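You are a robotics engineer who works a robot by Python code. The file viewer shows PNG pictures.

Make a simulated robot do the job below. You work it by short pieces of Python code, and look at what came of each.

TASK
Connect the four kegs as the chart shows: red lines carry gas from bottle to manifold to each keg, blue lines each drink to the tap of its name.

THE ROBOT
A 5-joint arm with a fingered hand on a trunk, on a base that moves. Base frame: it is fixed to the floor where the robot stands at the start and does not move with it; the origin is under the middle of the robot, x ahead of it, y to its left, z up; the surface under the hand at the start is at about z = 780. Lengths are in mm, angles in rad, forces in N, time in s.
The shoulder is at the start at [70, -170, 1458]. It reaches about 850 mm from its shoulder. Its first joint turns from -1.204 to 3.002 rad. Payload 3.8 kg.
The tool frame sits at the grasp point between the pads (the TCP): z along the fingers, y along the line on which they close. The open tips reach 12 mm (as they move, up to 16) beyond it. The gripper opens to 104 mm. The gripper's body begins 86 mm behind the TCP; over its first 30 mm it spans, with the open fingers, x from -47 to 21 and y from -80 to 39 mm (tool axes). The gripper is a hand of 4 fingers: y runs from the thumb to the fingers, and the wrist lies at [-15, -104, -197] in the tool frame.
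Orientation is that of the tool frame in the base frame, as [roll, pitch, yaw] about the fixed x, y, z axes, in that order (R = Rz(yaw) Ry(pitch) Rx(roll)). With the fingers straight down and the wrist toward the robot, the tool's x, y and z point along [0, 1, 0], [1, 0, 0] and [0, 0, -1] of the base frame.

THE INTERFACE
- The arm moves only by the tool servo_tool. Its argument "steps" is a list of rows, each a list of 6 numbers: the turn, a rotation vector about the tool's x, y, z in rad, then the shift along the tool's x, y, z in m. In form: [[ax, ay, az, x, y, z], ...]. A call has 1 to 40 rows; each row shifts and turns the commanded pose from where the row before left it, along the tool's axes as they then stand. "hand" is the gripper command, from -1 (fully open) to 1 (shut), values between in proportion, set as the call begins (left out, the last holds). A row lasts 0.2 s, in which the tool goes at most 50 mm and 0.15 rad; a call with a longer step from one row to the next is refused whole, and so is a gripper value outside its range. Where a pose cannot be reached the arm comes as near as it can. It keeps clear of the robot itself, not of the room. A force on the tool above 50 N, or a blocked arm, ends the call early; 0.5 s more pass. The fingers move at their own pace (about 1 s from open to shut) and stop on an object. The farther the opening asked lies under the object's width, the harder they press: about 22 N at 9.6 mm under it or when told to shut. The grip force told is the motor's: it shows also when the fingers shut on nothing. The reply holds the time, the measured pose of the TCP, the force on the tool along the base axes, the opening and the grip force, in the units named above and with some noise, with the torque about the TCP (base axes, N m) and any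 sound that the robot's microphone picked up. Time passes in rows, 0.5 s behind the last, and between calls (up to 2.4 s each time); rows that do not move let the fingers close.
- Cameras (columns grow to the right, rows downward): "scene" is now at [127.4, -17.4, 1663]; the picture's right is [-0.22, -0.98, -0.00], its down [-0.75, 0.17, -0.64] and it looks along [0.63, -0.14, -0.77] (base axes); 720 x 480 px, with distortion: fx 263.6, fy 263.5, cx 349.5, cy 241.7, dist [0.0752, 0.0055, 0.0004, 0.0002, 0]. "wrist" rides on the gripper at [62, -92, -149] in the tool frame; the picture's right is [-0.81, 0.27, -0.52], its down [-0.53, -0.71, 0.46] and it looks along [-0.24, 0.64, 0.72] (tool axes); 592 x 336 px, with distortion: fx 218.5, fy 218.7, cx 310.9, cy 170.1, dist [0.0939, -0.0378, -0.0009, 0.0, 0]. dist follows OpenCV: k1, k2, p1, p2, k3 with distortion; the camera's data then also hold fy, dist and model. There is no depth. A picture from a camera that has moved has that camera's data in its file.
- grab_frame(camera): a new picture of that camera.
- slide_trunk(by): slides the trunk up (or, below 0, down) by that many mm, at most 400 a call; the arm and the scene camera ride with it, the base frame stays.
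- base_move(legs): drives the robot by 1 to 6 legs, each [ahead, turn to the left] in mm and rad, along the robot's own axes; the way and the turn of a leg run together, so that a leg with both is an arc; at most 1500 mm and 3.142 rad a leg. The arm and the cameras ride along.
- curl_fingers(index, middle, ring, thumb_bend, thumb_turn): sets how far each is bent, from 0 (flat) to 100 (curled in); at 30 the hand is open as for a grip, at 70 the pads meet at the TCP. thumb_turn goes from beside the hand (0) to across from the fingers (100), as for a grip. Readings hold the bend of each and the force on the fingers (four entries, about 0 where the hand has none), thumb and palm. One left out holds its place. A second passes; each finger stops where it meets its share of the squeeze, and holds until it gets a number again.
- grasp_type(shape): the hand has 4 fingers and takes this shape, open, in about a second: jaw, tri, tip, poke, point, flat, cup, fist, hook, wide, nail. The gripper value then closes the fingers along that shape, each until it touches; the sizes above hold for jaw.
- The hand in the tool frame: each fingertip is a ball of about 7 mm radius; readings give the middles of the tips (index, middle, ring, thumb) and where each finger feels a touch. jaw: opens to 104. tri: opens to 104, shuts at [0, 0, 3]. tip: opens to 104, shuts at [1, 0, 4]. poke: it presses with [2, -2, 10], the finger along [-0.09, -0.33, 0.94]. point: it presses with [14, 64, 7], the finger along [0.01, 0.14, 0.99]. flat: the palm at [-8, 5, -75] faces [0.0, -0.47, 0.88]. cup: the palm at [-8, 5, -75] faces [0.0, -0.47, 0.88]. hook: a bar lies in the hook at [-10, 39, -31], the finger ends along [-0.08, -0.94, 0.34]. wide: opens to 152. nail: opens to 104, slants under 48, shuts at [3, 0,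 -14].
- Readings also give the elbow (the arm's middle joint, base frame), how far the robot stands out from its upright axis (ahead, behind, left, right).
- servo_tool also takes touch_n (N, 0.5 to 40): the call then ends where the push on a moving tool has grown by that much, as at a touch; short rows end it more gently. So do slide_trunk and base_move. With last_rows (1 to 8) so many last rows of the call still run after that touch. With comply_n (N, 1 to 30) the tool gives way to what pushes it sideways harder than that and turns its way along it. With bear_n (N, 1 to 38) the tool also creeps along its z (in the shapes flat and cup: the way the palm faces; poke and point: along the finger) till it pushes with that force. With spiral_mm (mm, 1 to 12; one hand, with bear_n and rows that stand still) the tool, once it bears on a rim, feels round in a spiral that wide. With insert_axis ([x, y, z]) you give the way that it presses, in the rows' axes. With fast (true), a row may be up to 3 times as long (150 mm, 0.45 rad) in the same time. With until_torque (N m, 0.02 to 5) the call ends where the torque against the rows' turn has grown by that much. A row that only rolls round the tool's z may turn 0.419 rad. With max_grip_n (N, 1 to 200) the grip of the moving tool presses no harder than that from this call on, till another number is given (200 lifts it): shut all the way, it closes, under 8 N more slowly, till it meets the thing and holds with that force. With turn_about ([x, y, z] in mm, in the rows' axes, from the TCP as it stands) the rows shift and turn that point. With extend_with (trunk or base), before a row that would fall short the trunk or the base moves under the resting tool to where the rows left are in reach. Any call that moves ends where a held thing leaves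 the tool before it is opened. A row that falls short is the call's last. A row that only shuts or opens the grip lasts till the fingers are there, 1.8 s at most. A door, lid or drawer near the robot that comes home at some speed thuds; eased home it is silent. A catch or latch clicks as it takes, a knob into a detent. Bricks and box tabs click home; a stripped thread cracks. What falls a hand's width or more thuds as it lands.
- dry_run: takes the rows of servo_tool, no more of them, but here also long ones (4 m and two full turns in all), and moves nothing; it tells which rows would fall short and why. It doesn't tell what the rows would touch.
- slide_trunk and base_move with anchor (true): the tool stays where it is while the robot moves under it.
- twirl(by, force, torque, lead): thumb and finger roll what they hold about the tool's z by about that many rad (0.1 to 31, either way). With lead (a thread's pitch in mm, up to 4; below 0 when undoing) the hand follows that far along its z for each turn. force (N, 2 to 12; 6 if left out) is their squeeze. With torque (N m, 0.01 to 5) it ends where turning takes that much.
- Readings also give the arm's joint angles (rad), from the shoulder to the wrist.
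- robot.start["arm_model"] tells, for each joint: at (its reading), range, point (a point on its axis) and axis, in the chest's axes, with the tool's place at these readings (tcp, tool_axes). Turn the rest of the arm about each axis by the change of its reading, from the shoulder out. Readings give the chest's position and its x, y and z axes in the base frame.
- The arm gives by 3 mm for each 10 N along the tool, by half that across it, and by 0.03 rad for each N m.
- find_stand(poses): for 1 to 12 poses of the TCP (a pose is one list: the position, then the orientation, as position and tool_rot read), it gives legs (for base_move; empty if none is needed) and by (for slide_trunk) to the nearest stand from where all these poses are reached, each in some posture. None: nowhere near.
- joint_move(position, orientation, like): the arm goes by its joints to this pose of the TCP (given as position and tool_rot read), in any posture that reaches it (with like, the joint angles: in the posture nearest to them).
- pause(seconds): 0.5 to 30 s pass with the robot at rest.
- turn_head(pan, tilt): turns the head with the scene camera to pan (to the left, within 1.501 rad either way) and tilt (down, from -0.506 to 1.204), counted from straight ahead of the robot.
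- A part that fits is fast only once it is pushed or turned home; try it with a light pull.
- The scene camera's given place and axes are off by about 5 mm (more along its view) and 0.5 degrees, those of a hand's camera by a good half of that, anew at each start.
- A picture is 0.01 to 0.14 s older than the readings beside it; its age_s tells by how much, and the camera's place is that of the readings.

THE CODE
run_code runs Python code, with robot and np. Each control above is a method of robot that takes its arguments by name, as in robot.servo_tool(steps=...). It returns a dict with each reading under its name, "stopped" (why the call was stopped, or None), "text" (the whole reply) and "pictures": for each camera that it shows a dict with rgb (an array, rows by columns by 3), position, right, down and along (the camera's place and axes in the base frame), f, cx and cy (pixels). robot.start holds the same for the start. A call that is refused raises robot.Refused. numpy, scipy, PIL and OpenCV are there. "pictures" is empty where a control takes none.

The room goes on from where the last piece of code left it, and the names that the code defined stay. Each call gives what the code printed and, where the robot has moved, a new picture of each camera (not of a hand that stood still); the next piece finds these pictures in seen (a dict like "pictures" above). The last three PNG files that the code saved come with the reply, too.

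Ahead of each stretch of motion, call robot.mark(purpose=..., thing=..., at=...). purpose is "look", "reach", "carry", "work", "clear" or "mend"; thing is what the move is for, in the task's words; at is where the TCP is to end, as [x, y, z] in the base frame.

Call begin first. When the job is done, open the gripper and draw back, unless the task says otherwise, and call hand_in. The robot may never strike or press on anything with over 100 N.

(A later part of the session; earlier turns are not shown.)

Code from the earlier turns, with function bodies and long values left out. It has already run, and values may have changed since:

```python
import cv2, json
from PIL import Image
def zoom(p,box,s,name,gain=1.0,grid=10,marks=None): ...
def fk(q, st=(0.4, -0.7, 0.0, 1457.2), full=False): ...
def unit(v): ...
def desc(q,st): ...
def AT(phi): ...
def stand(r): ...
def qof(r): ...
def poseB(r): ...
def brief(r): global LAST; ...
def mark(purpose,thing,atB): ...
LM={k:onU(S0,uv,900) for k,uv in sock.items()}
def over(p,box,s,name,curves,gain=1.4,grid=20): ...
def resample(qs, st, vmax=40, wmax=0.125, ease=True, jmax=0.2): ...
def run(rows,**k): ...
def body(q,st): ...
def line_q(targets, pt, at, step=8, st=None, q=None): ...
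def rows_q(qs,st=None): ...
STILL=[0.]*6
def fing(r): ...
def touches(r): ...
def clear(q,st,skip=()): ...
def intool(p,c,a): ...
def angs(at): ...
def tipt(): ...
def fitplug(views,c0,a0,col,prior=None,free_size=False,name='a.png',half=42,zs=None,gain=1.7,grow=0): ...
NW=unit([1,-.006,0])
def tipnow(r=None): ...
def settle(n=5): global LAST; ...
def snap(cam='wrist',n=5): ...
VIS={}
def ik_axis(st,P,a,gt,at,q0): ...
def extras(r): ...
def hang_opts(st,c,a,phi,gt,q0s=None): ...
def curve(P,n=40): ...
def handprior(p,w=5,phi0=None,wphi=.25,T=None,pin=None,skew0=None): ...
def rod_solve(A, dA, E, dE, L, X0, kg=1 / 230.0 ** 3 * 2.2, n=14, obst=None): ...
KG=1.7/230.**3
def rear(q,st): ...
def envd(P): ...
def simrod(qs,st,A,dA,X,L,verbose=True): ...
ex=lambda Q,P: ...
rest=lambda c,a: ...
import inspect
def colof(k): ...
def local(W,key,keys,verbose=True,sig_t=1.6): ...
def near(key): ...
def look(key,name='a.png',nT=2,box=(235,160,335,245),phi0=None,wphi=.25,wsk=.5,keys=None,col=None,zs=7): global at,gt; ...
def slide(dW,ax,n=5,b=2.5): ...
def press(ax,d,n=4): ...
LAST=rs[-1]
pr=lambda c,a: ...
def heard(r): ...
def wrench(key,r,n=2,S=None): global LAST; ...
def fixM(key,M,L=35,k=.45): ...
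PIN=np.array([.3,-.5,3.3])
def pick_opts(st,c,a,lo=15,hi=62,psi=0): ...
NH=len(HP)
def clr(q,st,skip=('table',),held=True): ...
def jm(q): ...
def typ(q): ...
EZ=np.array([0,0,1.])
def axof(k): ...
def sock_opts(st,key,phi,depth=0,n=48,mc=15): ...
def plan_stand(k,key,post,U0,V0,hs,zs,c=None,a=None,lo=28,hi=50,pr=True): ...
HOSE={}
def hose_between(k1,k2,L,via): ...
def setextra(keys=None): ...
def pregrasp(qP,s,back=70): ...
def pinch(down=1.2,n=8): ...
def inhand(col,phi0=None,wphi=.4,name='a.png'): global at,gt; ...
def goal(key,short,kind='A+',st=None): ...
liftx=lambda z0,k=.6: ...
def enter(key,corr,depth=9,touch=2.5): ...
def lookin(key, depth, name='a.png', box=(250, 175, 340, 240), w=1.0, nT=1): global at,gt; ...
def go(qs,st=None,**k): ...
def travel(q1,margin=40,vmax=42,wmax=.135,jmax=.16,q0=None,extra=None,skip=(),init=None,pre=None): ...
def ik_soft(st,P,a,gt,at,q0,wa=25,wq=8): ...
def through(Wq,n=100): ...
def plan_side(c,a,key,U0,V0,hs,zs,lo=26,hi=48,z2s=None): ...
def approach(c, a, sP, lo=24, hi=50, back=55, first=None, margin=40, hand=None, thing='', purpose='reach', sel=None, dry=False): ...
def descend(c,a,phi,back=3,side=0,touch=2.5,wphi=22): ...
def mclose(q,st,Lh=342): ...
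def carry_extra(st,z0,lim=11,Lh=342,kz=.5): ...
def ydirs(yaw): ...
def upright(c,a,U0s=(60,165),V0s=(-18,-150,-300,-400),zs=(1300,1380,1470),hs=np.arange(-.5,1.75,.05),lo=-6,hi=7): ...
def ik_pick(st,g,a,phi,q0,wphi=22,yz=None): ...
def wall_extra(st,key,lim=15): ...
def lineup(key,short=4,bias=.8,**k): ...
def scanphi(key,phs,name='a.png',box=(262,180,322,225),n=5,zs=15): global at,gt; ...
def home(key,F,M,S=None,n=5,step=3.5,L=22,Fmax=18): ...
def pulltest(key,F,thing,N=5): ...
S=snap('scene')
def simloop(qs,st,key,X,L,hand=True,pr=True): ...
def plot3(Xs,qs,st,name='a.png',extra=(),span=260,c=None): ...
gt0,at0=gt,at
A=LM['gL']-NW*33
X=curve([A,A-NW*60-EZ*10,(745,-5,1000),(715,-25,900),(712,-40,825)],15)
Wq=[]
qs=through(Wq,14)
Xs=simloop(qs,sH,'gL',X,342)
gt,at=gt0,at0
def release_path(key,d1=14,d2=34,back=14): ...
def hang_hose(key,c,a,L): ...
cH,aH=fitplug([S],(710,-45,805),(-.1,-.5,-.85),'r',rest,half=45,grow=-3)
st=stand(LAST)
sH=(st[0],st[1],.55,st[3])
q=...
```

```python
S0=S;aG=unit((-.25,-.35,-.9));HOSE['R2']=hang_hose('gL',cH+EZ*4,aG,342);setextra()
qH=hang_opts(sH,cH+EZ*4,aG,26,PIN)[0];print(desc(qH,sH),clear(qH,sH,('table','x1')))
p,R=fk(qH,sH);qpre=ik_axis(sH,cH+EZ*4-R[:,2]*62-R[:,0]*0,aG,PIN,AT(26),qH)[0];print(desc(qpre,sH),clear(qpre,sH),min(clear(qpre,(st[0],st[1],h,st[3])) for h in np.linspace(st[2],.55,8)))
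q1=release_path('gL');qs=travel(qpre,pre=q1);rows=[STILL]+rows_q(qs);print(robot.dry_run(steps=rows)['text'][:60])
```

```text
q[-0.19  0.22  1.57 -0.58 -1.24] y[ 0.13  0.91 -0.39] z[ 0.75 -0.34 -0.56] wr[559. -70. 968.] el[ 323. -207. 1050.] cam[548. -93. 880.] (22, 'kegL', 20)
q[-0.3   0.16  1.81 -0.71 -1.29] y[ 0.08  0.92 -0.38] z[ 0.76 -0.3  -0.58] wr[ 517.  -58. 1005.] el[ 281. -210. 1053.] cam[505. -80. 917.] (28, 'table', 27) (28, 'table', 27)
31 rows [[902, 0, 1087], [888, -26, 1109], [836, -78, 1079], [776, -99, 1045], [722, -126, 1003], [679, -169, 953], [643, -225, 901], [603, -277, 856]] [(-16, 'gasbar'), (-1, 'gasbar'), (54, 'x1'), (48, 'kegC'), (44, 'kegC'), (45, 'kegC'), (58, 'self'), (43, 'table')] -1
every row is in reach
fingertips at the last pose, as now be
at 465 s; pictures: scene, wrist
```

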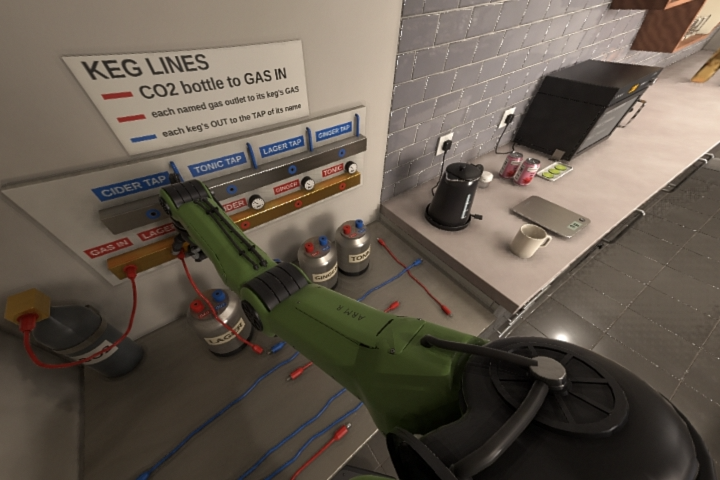

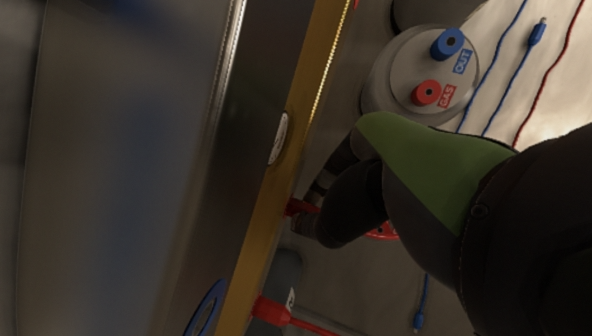

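```python
cl=[clr(q,st,('x1',)) for q in qs];print(cl[:10])
assert min(c_[0] for c_ in cl)>8
mark('clear','red line at the LAGER outlet',fk(qs[4],st)[0])
r=robot.servo_tool(steps=rows[:5],hand=0.3);brief(r)
mark('reach','free plug of the LAGER gas line',fk(qpre,sH)[0]);r=run(rows[5:])
brief(robot.base_move(legs=[[0,sH[2]-stand(LAST)[2]]]))
W=snap();S=snap('scene');c,a=fitplug([W,S0],cH,aG,'r',rest,half=40,grow=-3);print(c,a,fitplug.cost,c+a*27)
c,a=fitplug([W,S0],c,a,'r',None,half=40,grow=-3,name='b.png');print(c,a,fitplug.cost,c+a*27)
```

```text
[(13, 'gasbar', 18), (14, 'gasbar', 18), (15, 'gasbar', 18), (21, 'gasbar', 18), (27, 'gasbar', 18), (32, 'gasbar', 18), (42, 'gasbar', 18), (51, 'gasbar', 18), (56, 'self', 0), (54, 'self', 0)]
t=466.9 stop=None P=[ 885.3  -27.8 1109.9] F=[-0.   0.1  0.6] T=[-0.01 -0.01  0.  ] w=37.4 gf=0.2 q=[ 0.967 -0.218  0.998 -1.623  1.967] st=[ 164.681  -18.591   -0.027 1379.5  ]
    ["joints allow a turn about the tool's z of: [0.0, 0.0]"]
t=472.7 stop=None P=[ 576.  -295.9  840.8] F=[-0.2 -0.5  0.1] T=[-0.01  0.04 -0.01] w=37.4 gf=0.1 q=[-0.314  0.161  1.826 -0.714 -1.295] st=[ 164.508  -18.815   -0.027 1379.5  ]
    ["joints allow a turn about the tool's z of: [0.0, -0.175]"]
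t=474.8 stop=None P=[660.3 -17.2 840.2] F=[-0.4 -0.5 -0.2] T=[0.01 0.02 0.02] w=37.4 gf=0.0 q=[-0.312  0.161  1.824 -0.714 -1.292] st=[ 164.546  -19.113    0.567 1379.5  ]
[707.608 -49.247 810.182] [-0.116 -0.263 -0.958] 9.684169856947939 [704.481 -56.348 784.321]
[705.786 -49.421 811.475] [-0.144 -0.275 -0.951] 7.90672431157756 [701.905 -56.84  785.807]
at 475 s; pictures: scene, wrist, a.png, b.png
```

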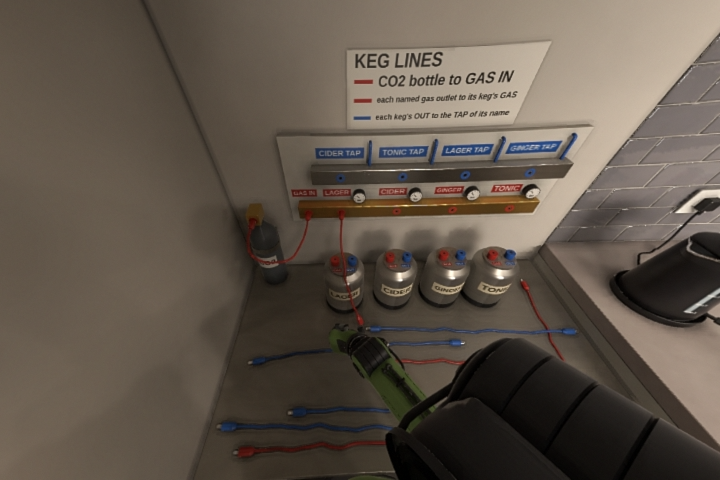

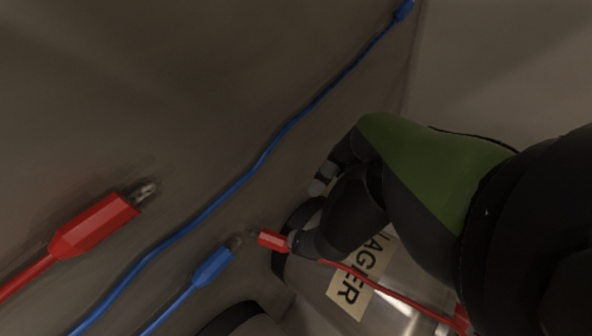

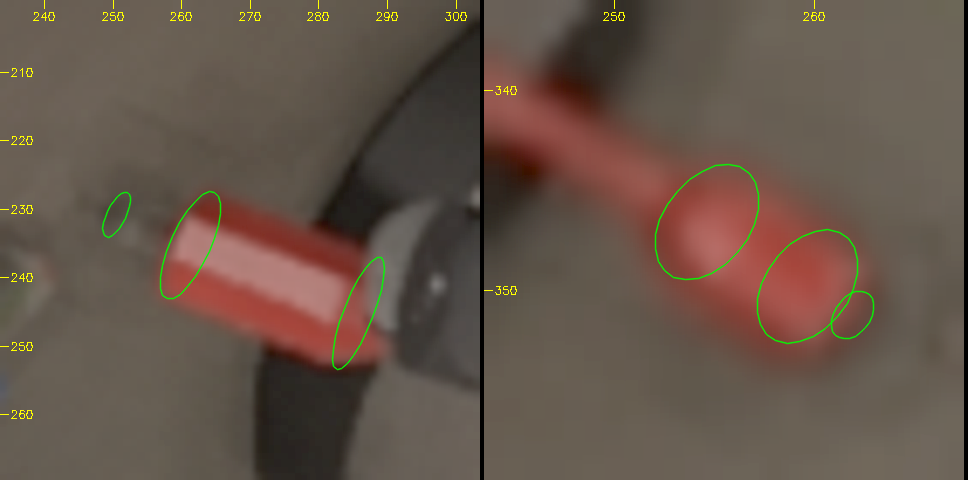

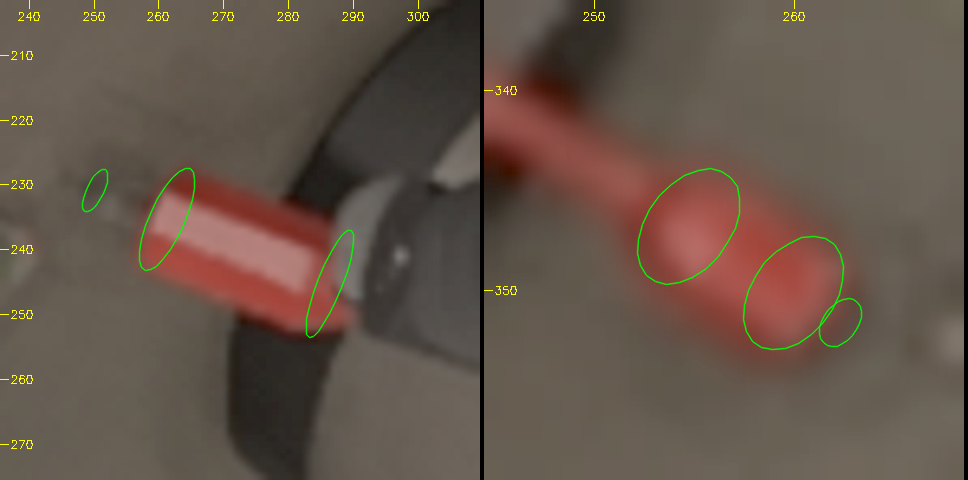

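```python
import inspect
print(c,a,stand(LAST),qof(LAST))
W=snap();S=snap('scene')
Image.fromarray(cv2.resize(W['rgb'].astype(np.uint8),None,fx=2,fy=2,interpolation=cv2.INTER_CUBIC)).save('w.png')
Image.fromarray(cv2.resize(S['rgb'].astype(np.uint8),None,fx=2,fy=2,interpolation=cv2.INTER_CUBIC)).save('s.png')
c1,a1=fitplug([W,S0],c,a,'red' if 0 else colof('gL'),None,half=32,name='a.png',grow=-3)
print(c1.round(1),a1.round(3),fitplug.cost)
P,R=poseB(LAST);print(R.T@(c1-P),angs(R.T@a1))
```

```text
[705.786 -49.421 811.475] [-0.144 -0.275 -0.951] (np.float64(164.54599377857173), np.float64(-19.112716484640377), np.float64(0.5667201701152316), np.float64(1379.5)) [-0.312  0.161  1.824 -0.714 -1.292]
[705.8 -49.4 811.5] [-0.145 -0.275 -0.95 ] 7.228456441076834
[ -0.583 -16.126  60.599] phi 31.6 skew 5.6
at 475 s; pictures: w.png, s.png, a.png
```

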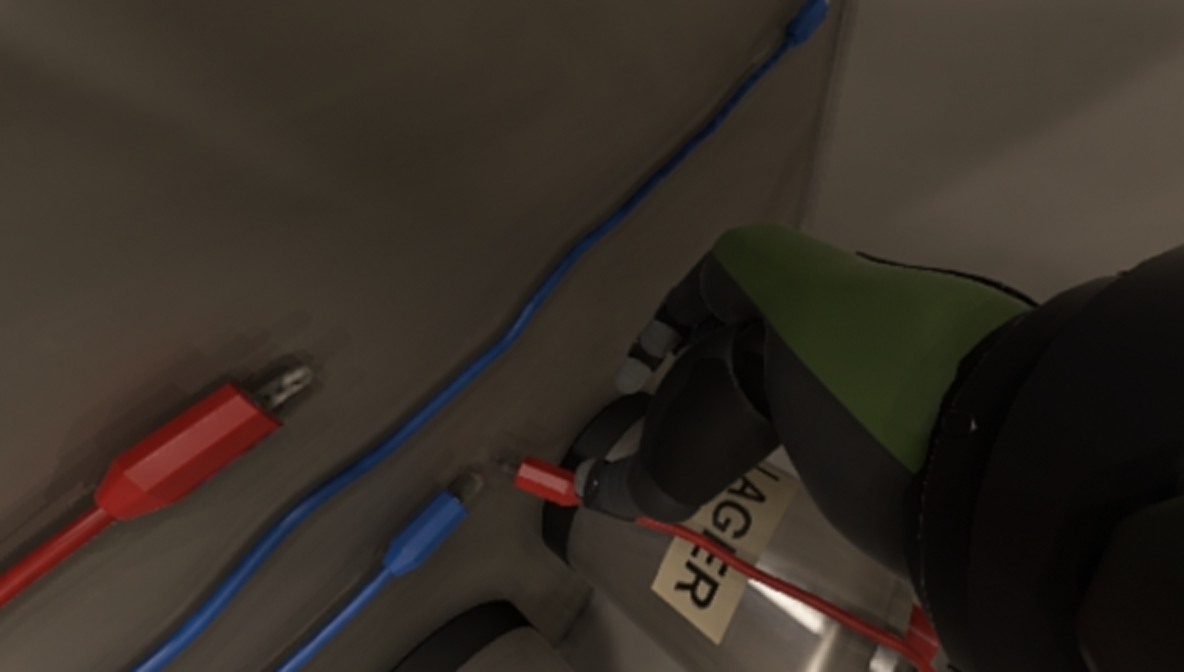

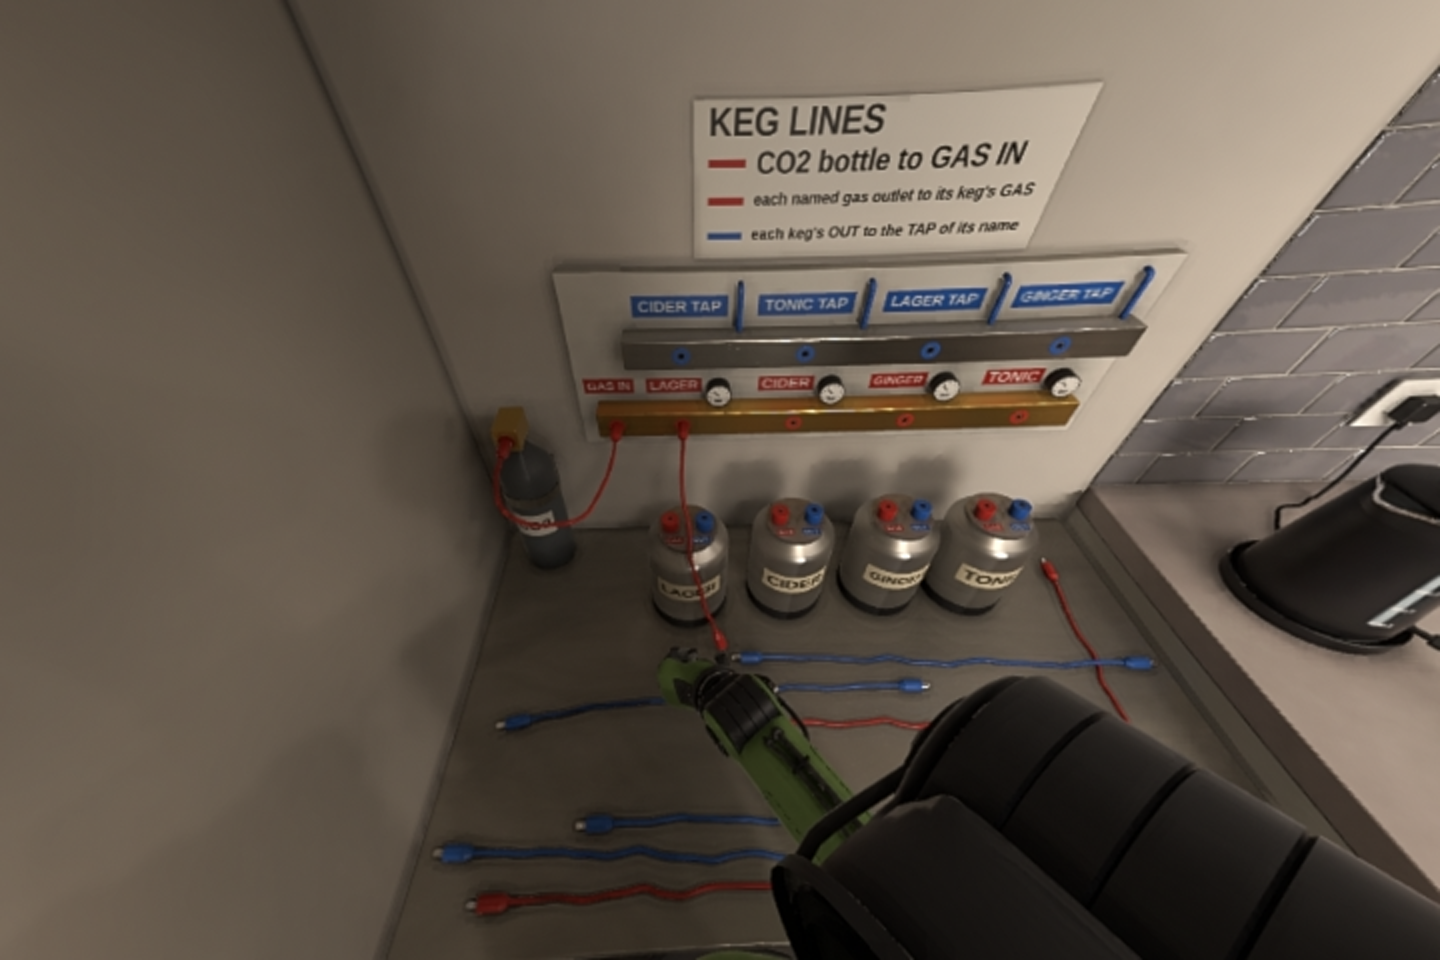

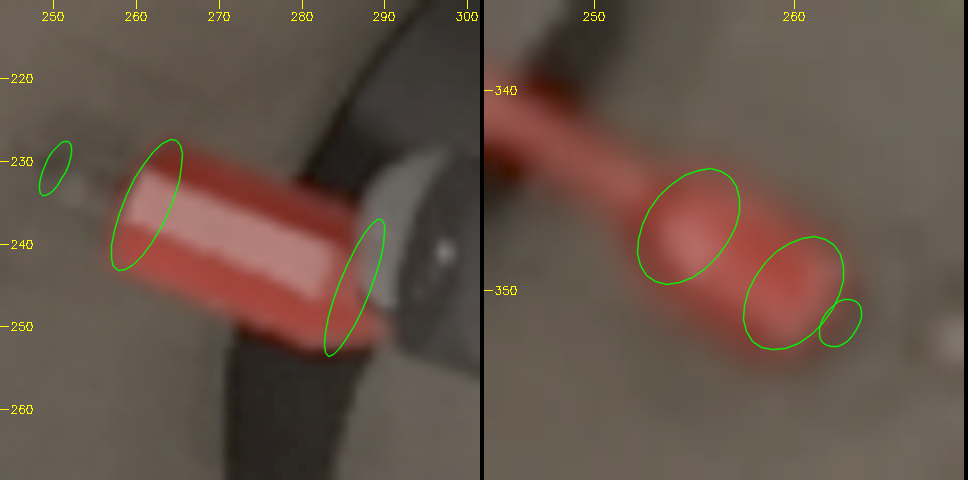

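```python
st=stand(LAST)
c,a=c1,a1
for ph in (18,22,26,30):
    a_=AT(ph);q,e=ik_axis(st,c,a,PIN+a_*2,a_,qof(LAST));p,R=fk(q,st)
    setextra(['R5'])
    print(ph,q.round(2),round(e,2),p.round(),R[:,1].round(2),R[:,2].round(2),clear(q,st),clr(q,st,skip=()),jm(q).round(2))
setextra()
```

```text
18 [-0.3   0.26  1.54 -0.19 -1.27] 0.0 [703. -48. 815.] [ 0.08  0.95 -0.29] [ 0.89 -0.2  -0.4 ] (2, 'table', 27) (22, 'table', 18) 0.64
22 [-0.29  0.26  1.58 -0.29 -1.22] 0.0 [703. -48. 815.] [ 0.1   0.95 -0.29] [ 0.86 -0.23 -0.46] (2, 'table', 27) (23, 'table', 18) 0.64
26 [-0.28  0.26  1.6  -0.39 -1.18] 0.0 [704. -47. 815.] [ 0.13  0.95 -0.29] [ 0.82 -0.27 -0.51] (2, 'table', 27) (25, 'table', 18) 0.64
30 [-0.26  0.26  1.63 -0.48 -1.13] 0.0 [704. -47. 815.] [ 0.15  0.94 -0.3 ] [ 0.77 -0.3  -0.56] (2, 'table', 27) (27, 'table', 18) 0.64
at 475 s; pictures: none, as the robot has not moved
```

```python
def hang_to(c,a,phi,back,fwd=2,step=14,**k):
    st=stand(LAST);a_=AT(phi);n_=np.array([-a_[2],0,a_[0]])   # n_: approach direction in the tool
    qs=line_q([(c,a)],PIN+a_*fwd+n_*back,a_,3)
    return go(resample(qs,st,vmax=step,wmax=.08),**k)
Wprev=W
mark('reach','free plug of the red LAGER gas line',c)
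r=hang_to(c,a,24,14)
W=snap();c,a=fitplug([W,Wprev,S0],c,a,colof('gL'),None,half=32,name='a.png',grow=-3)
g_,a_=intool(W,c,a);print(c.round(1),a.round(3),g_.round(1),angs(a_),fitplug.cost)
```

```text
t=476.2 stop=None P=[687.8 -46.  817.9] F=[ 0.4 -0.2 -0.5] T=[ 0.02 -0.04  0.02] w=37.4 gf=0.2 q=[-0.323  0.244  1.63  -0.349 -1.215] st=[ 164.595  -18.703    0.566 1379.5  ]
    ["joints allow a turn about the tool's z of: [0.0, 0.0]"]
[700.9 -49.6 813.2] [-0.007 -0.185 -0.983] [-2.7 -2.5 13.6] phi 31.5 skew 6.4 24.077405737532114
at 476 s; pictures: scene, wrist, a.png
```

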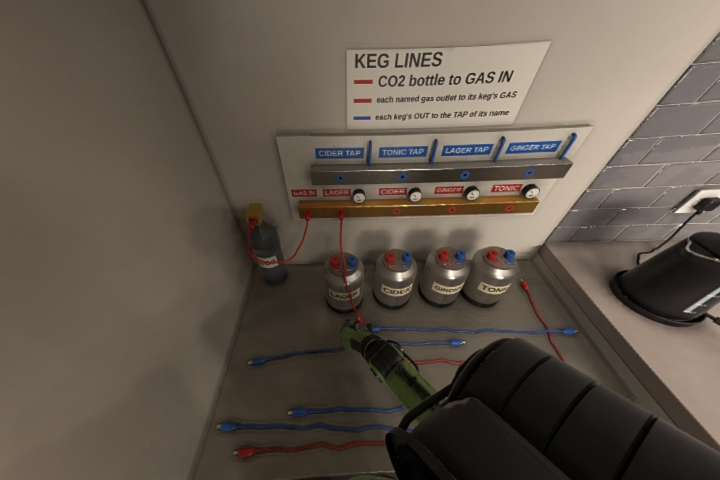

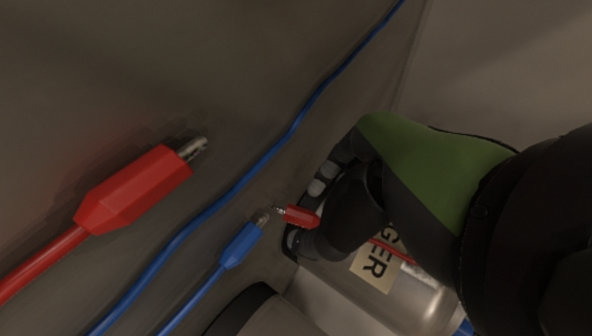

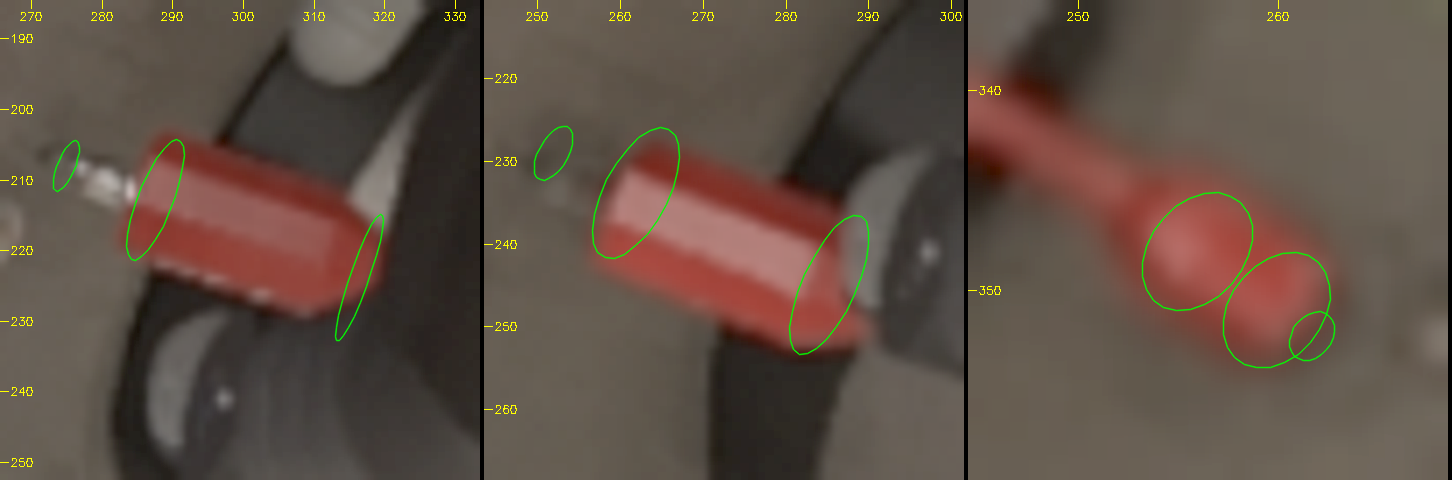

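```python
S=snap('scene')
for vs,nm in (([W],'a.png'),([Wprev],None),([W,Wprev],None),([W,S0],None),([W,S],'b.png')):
    cc,aa=fitplug(vs,c,a,colof('gL'),None,half=32,name=nm,grow=-3);g_,a_=intool(W,cc,aa)
    print(len(vs),cc.round(1),aa.round(3),g_.round(1),angs(a_),round(fitplug.cost,1))
print(W['pose'][0],poseB(LAST)[0],fk(qof(LAST),stand(LAST))[0]); print(Wprev['pose'][0])
```

```text
1 [703.6 -48.2 809.6] [-0.258 -0.286 -0.923] [-1.5  0.1 17.2] phi 17.8 skew -1.5 2.2
1 [702.1 -49.9 813.5] [ 0.048 -0.23  -0.972] [-3.6 -2.8 14.5] phi 35.0 skew 4.1 4.9
2 [696.3 -51.  813.9] [ 0.436 -0.018 -0.9  ] [-0.6 -4.5  9.7] phi 57.9 skew 16.9 19.7
2 [707.9 -46.9 807.8] [-0.351 -0.319 -0.881] [-2.6  2.3 21.4] phi 12.4 skew -4.6 4.8
2 [707.4 -47.  808.1] [-0.265 -0.295 -0.918] [-2.5  2.1 20.9] phi 17.4 skew -2.1 3.7
[688.333 -44.525 816.874] [687.76  -45.959 817.9  ] [687.992 -45.326 815.998]
[661.868 -19.683 841.047]
at 476 s; pictures: a.png, b.png
```

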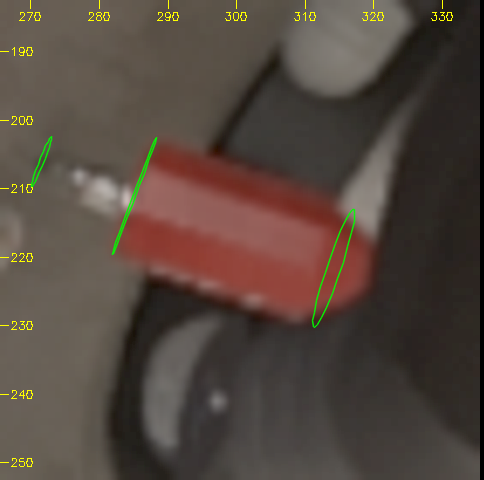

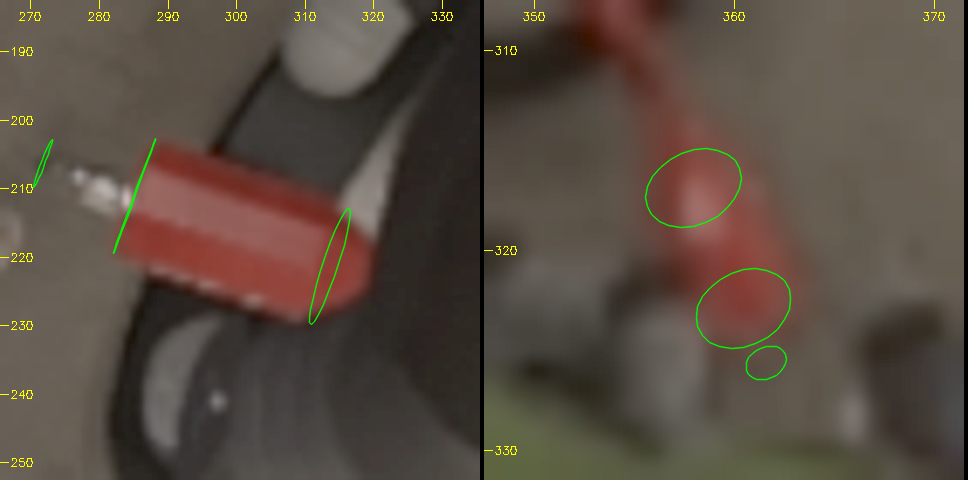

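```python
c=np.array([707.3,-47.,808.1]);a=unit([-.28,-.3,-.91])
# express the plug against the measured pose so pose noise cancels
P,R=W['pose'];Pm,Rm=poseB(LAST);cm=Pm+Rm@(R.T@(c-P));am=Rm@(R.T@a)
r=hang_to(cm,am,22,0,step=8)
W=snap();S=snap('scene')
for vs,nm in (([W],None),([W,S0],None),([W,S],'a.png')):
    cc,aa=fitplug(vs,c,a,colof('gL'),None,half=32,name=nm,grow=-3);g_,a_=intool(W,cc,aa)
    print(len(vs),cc.round(1),aa.round(3),g_.round(1),angs(a_),'offset',round((g_[2]-3.3)*a_[0]-(g_[0]-.3)*a_[2],1),round(fitplug.cost,1))
print(W['pose'][0],poseB(LAST)[0],fk(qof(LAST),stand(LAST))[0])
```

```text
t=477.2 stop=None P=[706.5 -46.5 810.8] F=[-0.4  0.  -1.1] T=[ 0.01 -0.01  0.01] w=37.4 gf=0.2 q=[-0.243  0.248  1.604 -0.506 -1.178] st=[ 164.892  -18.665    0.566 1379.5  ]
    ["joints allow a turn about the tool's z of: [0.0, 0.0]"]
1 [706.5 -49.1 809.8] [-0.227 -0.285 -0.931] [ 2.1 -0.3  0.7] phi 25.0 skew 1.3 offset -3.1 5.0
2 [708.1 -48.7 808.6] [-0.301 -0.313 -0.901] [1.9 0.7 2.5] phi 20.9 skew -1.3 offset -1.3 6.5
2 [711.4 -47.6 807.6] [-0.159 -0.268 -0.95 ] [0.4 2.5 5.3] phi 28.8 skew 3.1 offset 1.7 10.1
[707.224 -48.191 811.635] [706.478 -46.493 810.8  ] [706.239 -47.498 810.275]
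at 477 s; pictures: scene, wrist, a.png
```

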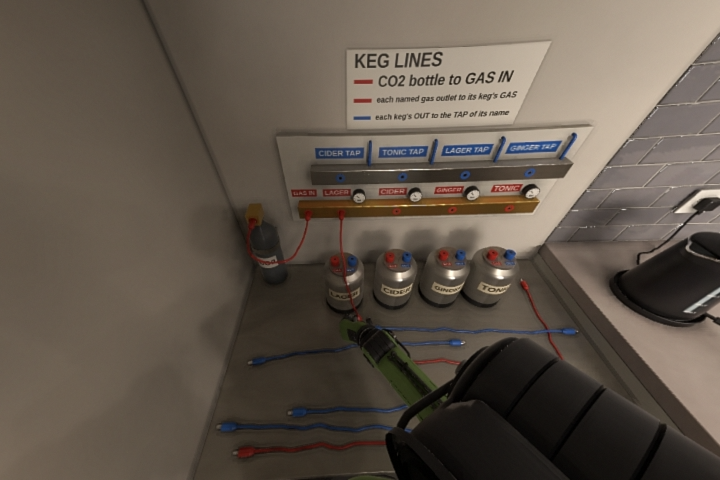

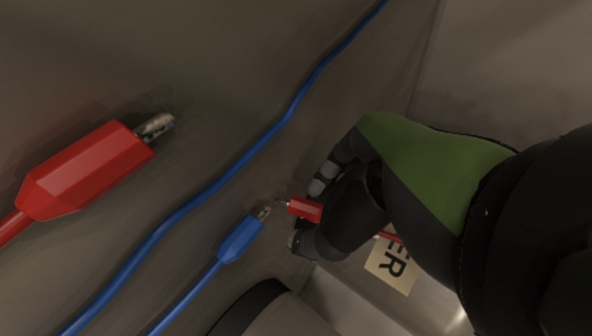

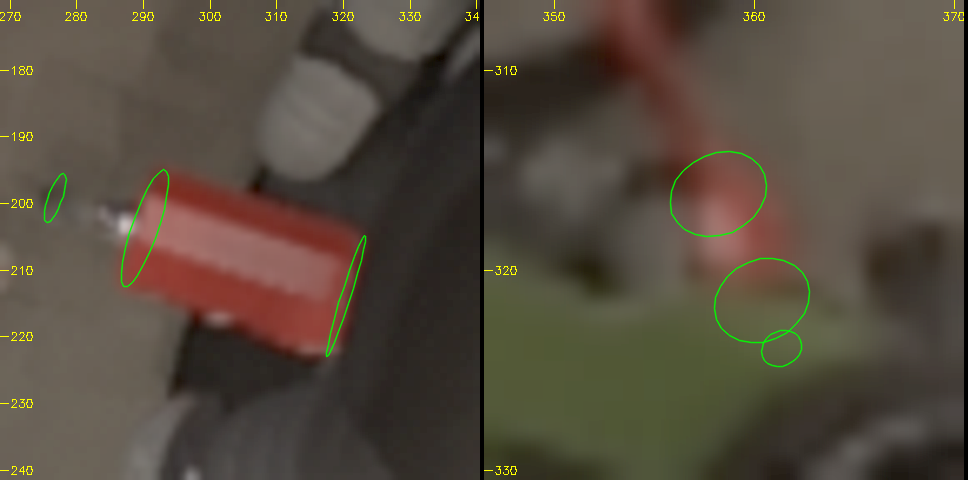

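```python
r=run([STILL]*3,hand=.66);fing(r);print(touches(r))
W=snap();P,R=W['pose'];tp=np.array(LAST['fingertips']);ym=(tp[0][1]+tp[3][1])/2
for y0 in (ym-1,ym,ym+1):
    pr=lambda c,a:[((R.T@(c-P))[1]-y0)*5]
    cc,aa=fitplug([W],c,a,colof('gL'),pr,half=32,name='a.png',grow=-3);g_,a_=intool(W,cc,aa)
    print(cc.round(1),aa.round(3),g_.round(1),angs(a_),'offset',round((g_[2]-3.3)*a_[0]-(g_[0]-.3)*a_[2],1),round(fitplug.cost,1))
```

```text
t=478.9 stop=None P=[706.3 -46.5 810.5] F=[-0.1 -0.3  0.3] T=[-0.    0.01  0.01] w=16.3 gf=1.8 q=[-0.241  0.246  1.604 -0.506 -1.18 ] st=[ 164.607  -18.802    0.566 1379.5  ]
    ['mean force: [0.04, 0.07, 0.19]', 'touch: [[0.2, 8.1, 5.4], -, -, [-1.0, -8.7, 3.7]]', "joints allow a turn about the tool's z of: [0.0, 0.0]"]
   tips [[1.2, 12.7, 3.9], [-9.2, -3.7, -52.6], [-25.1, -7.2, -61.0], [0.2, -15.5, 1.7]] forces [1.3, 0.0, 0.0, 0.0, 1.2, 0.0] bend [65.0, 97.0, 99.0, 63.0, 100.0]
[array([0.2, 8.1, 5.4]), None, None, array([-1. , -8.7,  3.7])]
[707.8 -50.8 808. ] [-0.274 -0.288 -0.918] [ 1.7 -2.4  4.4] phi 22.3 skew 0.4 offset 0.4 15.8
[709.5 -50.3 807. ] [-0.291 -0.298 -0.909] [ 1.4 -1.4  6. ] phi 21.4 skew -0.4 offset 2.2 15.7
[711.2 -49.8 806.1] [-0.301 -0.305 -0.903] [ 1.  -0.4  7.7] phi 20.9 skew -1.0 offset 3.9 15.7
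at 479 s; pictures: scene, wrist, a.png
```

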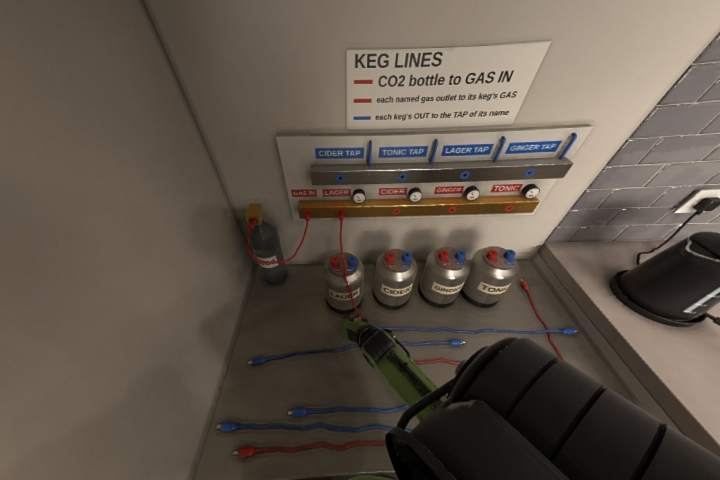

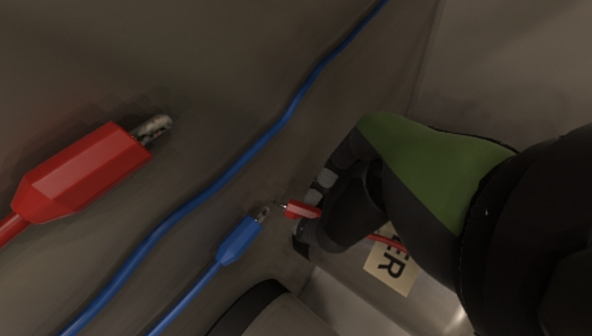

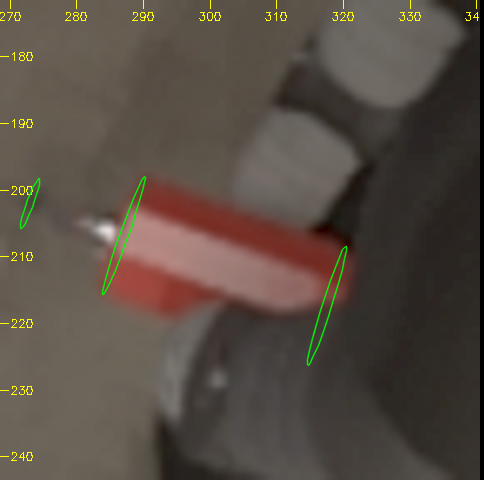

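```python
T=settle(3)[0];print(T,LAST['fingertips'],LAST['finger forces'])
```

```text
[None, None, None, None] [[1.7, 14.5, 3.6], [-8.5, -4.5, -48.1], [-24.3, -6.7, -57.2], [0.1, -16.3, 3.2]] [0.0, 0.0, 0.1, 0.0, 0.1, 0.0]
at 480 s; pictures: scene, wrist
```

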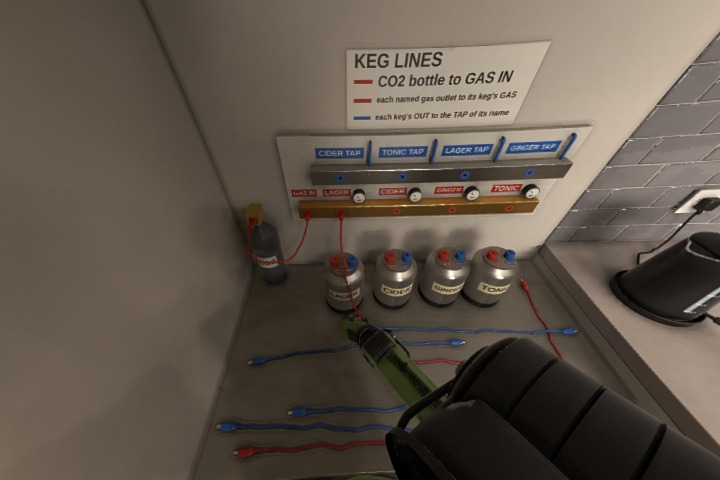

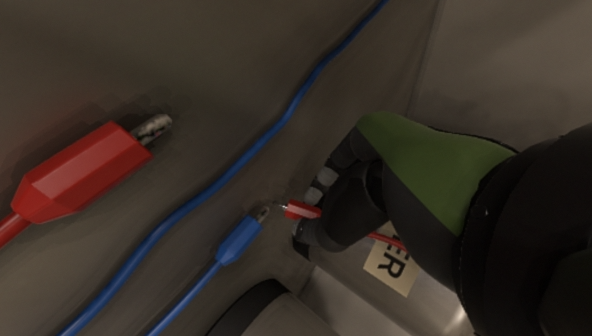

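```python
W=snap();P,R=W['pose'];tp=np.array(LAST['fingertips']);ym=(tp[0][1]+tp[3][1])/2
for y0 in (ym-1,ym+1,ym):
    pr=lambda c,a:[((R.T@(c-P))[1]-y0)*5]
    cc,aa=fitplug([W],c,a,colof('gL'),pr,half=32,name='a.png',grow=-2);g_,a_=intool(W,cc,aa)
    print(cc.round(1),aa.round(3),g_.round(1),angs(a_),'offset',round((g_[2]-3.3)*a_[0]-(g_[0]-.3)*a_[2],1),round(fitplug.cost,1))
```

```text
[708.6 -50.5 807.8] [-0.282 -0.313 -0.907] [ 1.4 -1.9  5. ] phi 22.1 skew -1.2 offset 1.2 15.2
[712.  -49.5 805.9] [-0.306 -0.328 -0.894] [0.6 0.1 8.4] phi 20.8 skew -2.4 offset 4.7 15.1
[710.4 -50.  806.8] [-0.297 -0.321 -0.899] [ 1.  -0.9  6.8] phi 21.3 skew -1.9 offset 3.0 15.1
at 480 s; pictures: a.png
```

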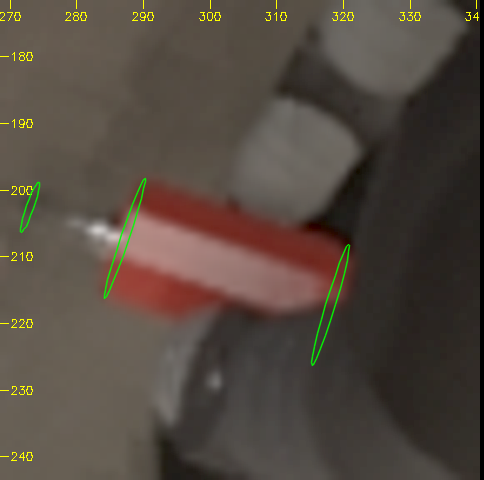

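```python
gt,at=g_.copy(),a_.copy()
P,R=poseB(LAST);n_=np.array([-at[2],0,at[0]]);d=R@(n_*2.9+np.array([0,-.7,0]))
qs=line_q([(P+R@PIN+d,R@at)],PIN,at,1.6)
r=run(rows_q(qs)+[STILL],hand=.58)
r=run([STILL]*4,hand=1);fing(r)
gt=PIN+at*2
inhand(colof('gL'),phi0=21)
```

```text
t=481.4 stop=None P=[709.6 -46.9 810.3] F=[0.2 0.2 0.1] T=[-0.02  0.01  0.  ] w=22.5 gf=0.0 q=[-0.23   0.248  1.592 -0.51  -1.185] st=[ 164.508  -18.815    0.566 1379.5  ]
    ["joints allow a turn about the tool's z of: [0.0, 0.0]"]
t=483.3 stop=None P=[709.4 -46.9 810.1] F=[-0.4 -0.1 -0.4] T=[ 0.02 -0.01  0.03] w=11.8 gf=22.5 q=[-0.23   0.248  1.592 -0.51  -1.185] st=[ 164.607  -18.802    0.566 1379.5  ]
    ['mean force: [0.05, 0.04, -0.2]', 'touch: [[3.1, 7.7, 2.5], -, -, [-0.8, -6.5, 3.1]]', "joints allow a turn about the tool's z of: [0.0, 0.0]"]
   tips [[1.6, 11.9, 2.6], [-7.4, -3.0, -57.9], [-24.7, -6.2, -64.6], [-1.1, -11.8, 1.7]] forces [19.3, 0.0, 0.0, 0.0, 19.3, 0.1] bend [66.0, 100.0, 100.0, 66.0, 100.0]
   in hand [2.7 1.  4.2] phi 21.3 skew -6.1 offset -0.0 T [2.05 9.8  3.45] [-0.2  -6.95  2.7 ] world [712.4 -46.7 805.4] [-0.31 -0.4  -0.87] [19.8, 0.0, 0.0, 0.1, 19.8, 0.0]
at 484 s; pictures: scene, wrist, a.png
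```

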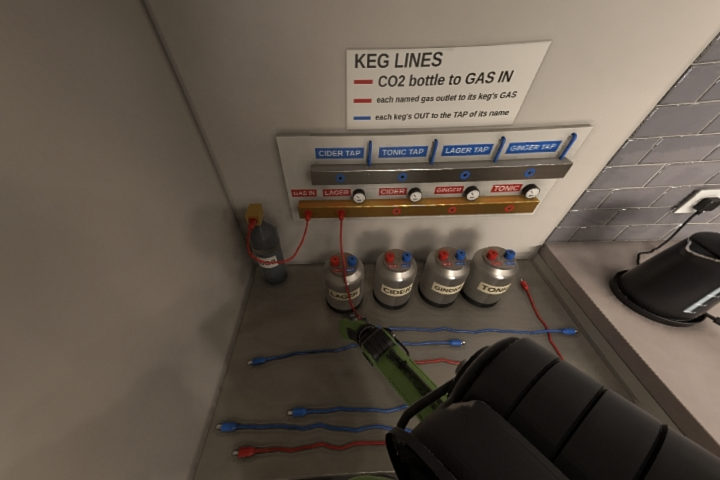

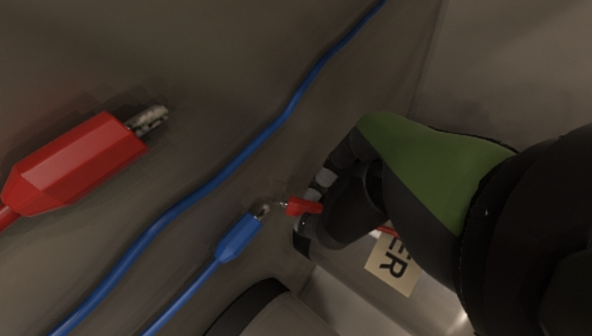

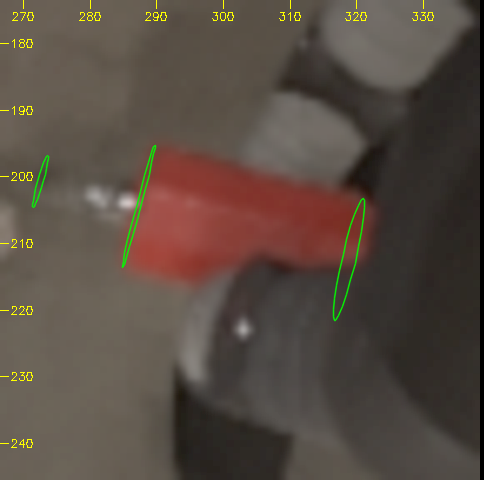

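```python
st=stand(LAST);setextra(['R5'])
key='kLg'
qg=goal(key,12,None);print(qg.round(2),clr(qg,st),jm(qg),fk(qg,st)[1].round(2))
for d in (0,13):
    q,e=ik_axis(st,LM[key]-EZ*d,-EZ,tipt(),at,qg);print(d,q.round(2),e,clr(q,st))
q=qof(LAST);Wq=[q];P,R=poseB(LAST);a0=R@at
for P_,f in (((703,-38,830),.15),((690,-5,875),.5),((692,38,950),.9),((725,52,1018),1),((772,42,1046),1),((806,28,1041),1)):
    q,e=ik_axis(st,np.array(P_,float),unit(a0*(1-f)-EZ*f),gt,at,q);Wq.append(q);print(P_,q.round(2),round(e,1),clr(q,st))
Wq.append(qg)
qs=resample(through(Wq),st,vmax=24,wmax=.09);print(len(qs),[clr(q,st)[0] for q in qs])
X0=hang_hose('gL',P+R@gt,a0,342)[2:-1]
Xs=simloop(qs[::2].tolist()+[qs[-1]],st,'gL',X0,342)
```

```text
[-0.06  0.36  1.92 -0.52 -0.88] (40, 'x0', 19) 0.5779825698092531 [[-0.34  0.2   0.92]
 [ 0.17  0.97 -0.15]
 [-0.93  0.11 -0.36]]
0 [-0.07  0.35  1.88 -0.48 -0.89] 2.988597089222422e-13 (33, 'kegL', 22)
13 [-0.07  0.34  1.84 -0.43 -0.9 ] 4.442309994105129e-12 (23, 'kegL', 22)
(703, -38, 830) [-0.28  0.25  1.69 -0.49 -1.15] 0.0 (35, 'kegL', 20)
(690, -5, 875) [-0.35  0.21  1.82 -0.37 -1.13] 0.0 (55, 'kegL', 20)
(692, 38, 950) [-0.35  0.15  1.97 -0.32 -1.13] 0.0 (79, 'self', 0)
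(725, 52, 1018) [-0.24  0.19  2.09 -0.5  -1.07] 0.0 (65, 'x0', 20)
(772, 42, 1046) [-0.12  0.3   2.06 -0.6  -0.95] 0.0 (37, 'x0', 19)
(806, 28, 1041) [-0.07  0.36  1.96 -0.56 -0.88] 0.0 (36, 'x0', 19)
18 [25, 30, 38, 49, 54, 57, 61, 71, 79, 80, 81, 69, 54, 42, 35, 34, 38, 40]
[718. -40. 822.] M [ 4.  8. -8.] hand 20 20 mid [760.  -3. 982.] top 1083
[705. -28. 854.] M [ 2. 12. -2.] hand 18 20 mid [ 740.   10. 1015.] top 1083
[693.  -3. 890.] M [ 2. 15. -1.] hand 17 20 mid [ 726.   17. 1052.] top 1086
[693.  21. 929.] M [ 3. 19. -1.] hand 17 20 mid [ 722.   22. 1089.] top 1103
[693.  39. 971.] M [ 3. 20. -2.] hand 17 20 mid [ 726.   18. 1123.] top 1127
[ 708.   48. 1014.] M [ 3. 23. -2.] hand 17 20 mid [ 738.    6. 1153.] top 1153
[ 739.   50. 1046.] M [ 3. 28. -1.] hand 16 20 mid [ 751.  -17. 1168.] top 1168
[ 778.   40. 1068.] M [ 3. 26.  1.] hand 15 20 mid [ 760.  -45. 1159.] top 1169
[ 809.   27. 1055.] M [-2. 27. 12.] hand 12 20 mid [ 756.  -37. 1149.] top 1159
[ 812.   26. 1049.] M [-3. 28. 16.] hand 11 20 mid [ 756.  -31. 1149.] top 1157
at 484 s; pictures: none, as the robot has not moved
```

```python
mark('carry','red LAGER gas line plug to the LAGER keg GAS post',fk(qs[-1],st)[0])
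r=go(qs);fing(r)
XL=Xs[-1]
look('kLg',phi0=19)
```

```text
t=488.2 stop=None P=[ 806.9   24.  1035.9] F=[ 0.2  0.1 -0.9] T=[ 0.   -0.01  0.02] w=11.8 gf=22.3 q=[-0.066  0.37   1.922 -0.52  -0.878] st=[ 164.62   -18.902    0.566 1379.5  ]
    ['touch: [[2.1, 7.8, 2.2], -, -, [0.8, -8.0, 3.1]]', "joints allow a turn about the tool's z of: [0.0, 0.0]"]
   tips [[1.6, 11.9, 2.6], [-9.1, -2.0, -58.4], [-25.2, -3.1, -66.4], [2.0, -12.1, 3.3]] forces [18.6, 0.0, 0.0, 0.1, 18.8, 0.0] bend [66.0, 100.0, 100.0, 66.0, 100.0]
   in hand [ 3.7 -0.2  2.3] phi 28.7 skew -2.3 tip-sock [ 1.  -1.6 13.7] axis [ 0.14   0.038 -0.989] cost 5.2 local [0. 0. 0.] ray [ 0.93  0.32 -0.17] grip 18.8 18.9
at 490 s; pictures: scene, wrist, a.png
```

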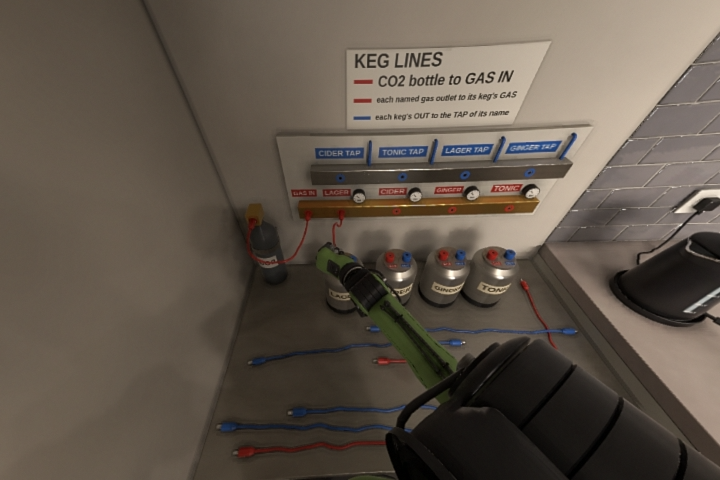

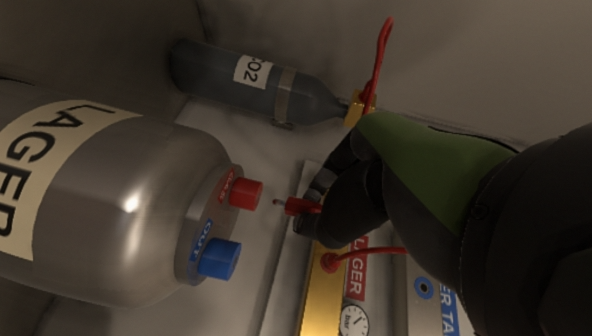

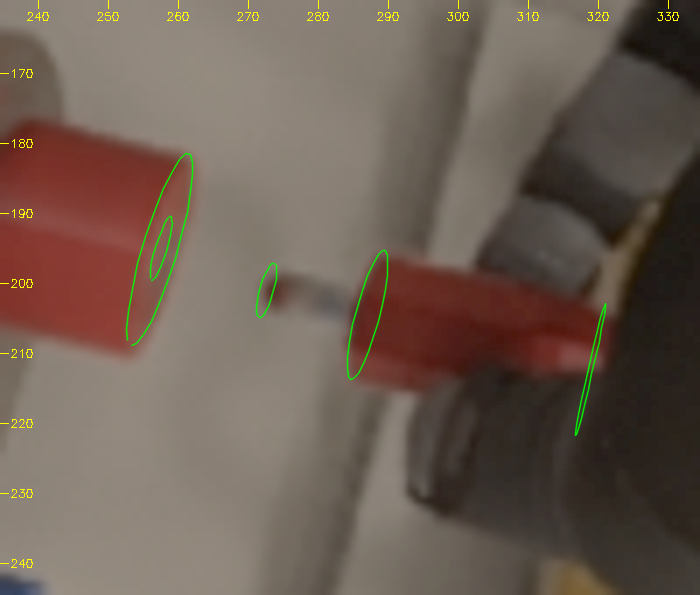

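```python
W=VIS['W']
Image.fromarray(zoom(W,(215,165,335,290),7,None,2.2,10)).save('a.png')
```

```text
at 490 s; pictures: a.png
```

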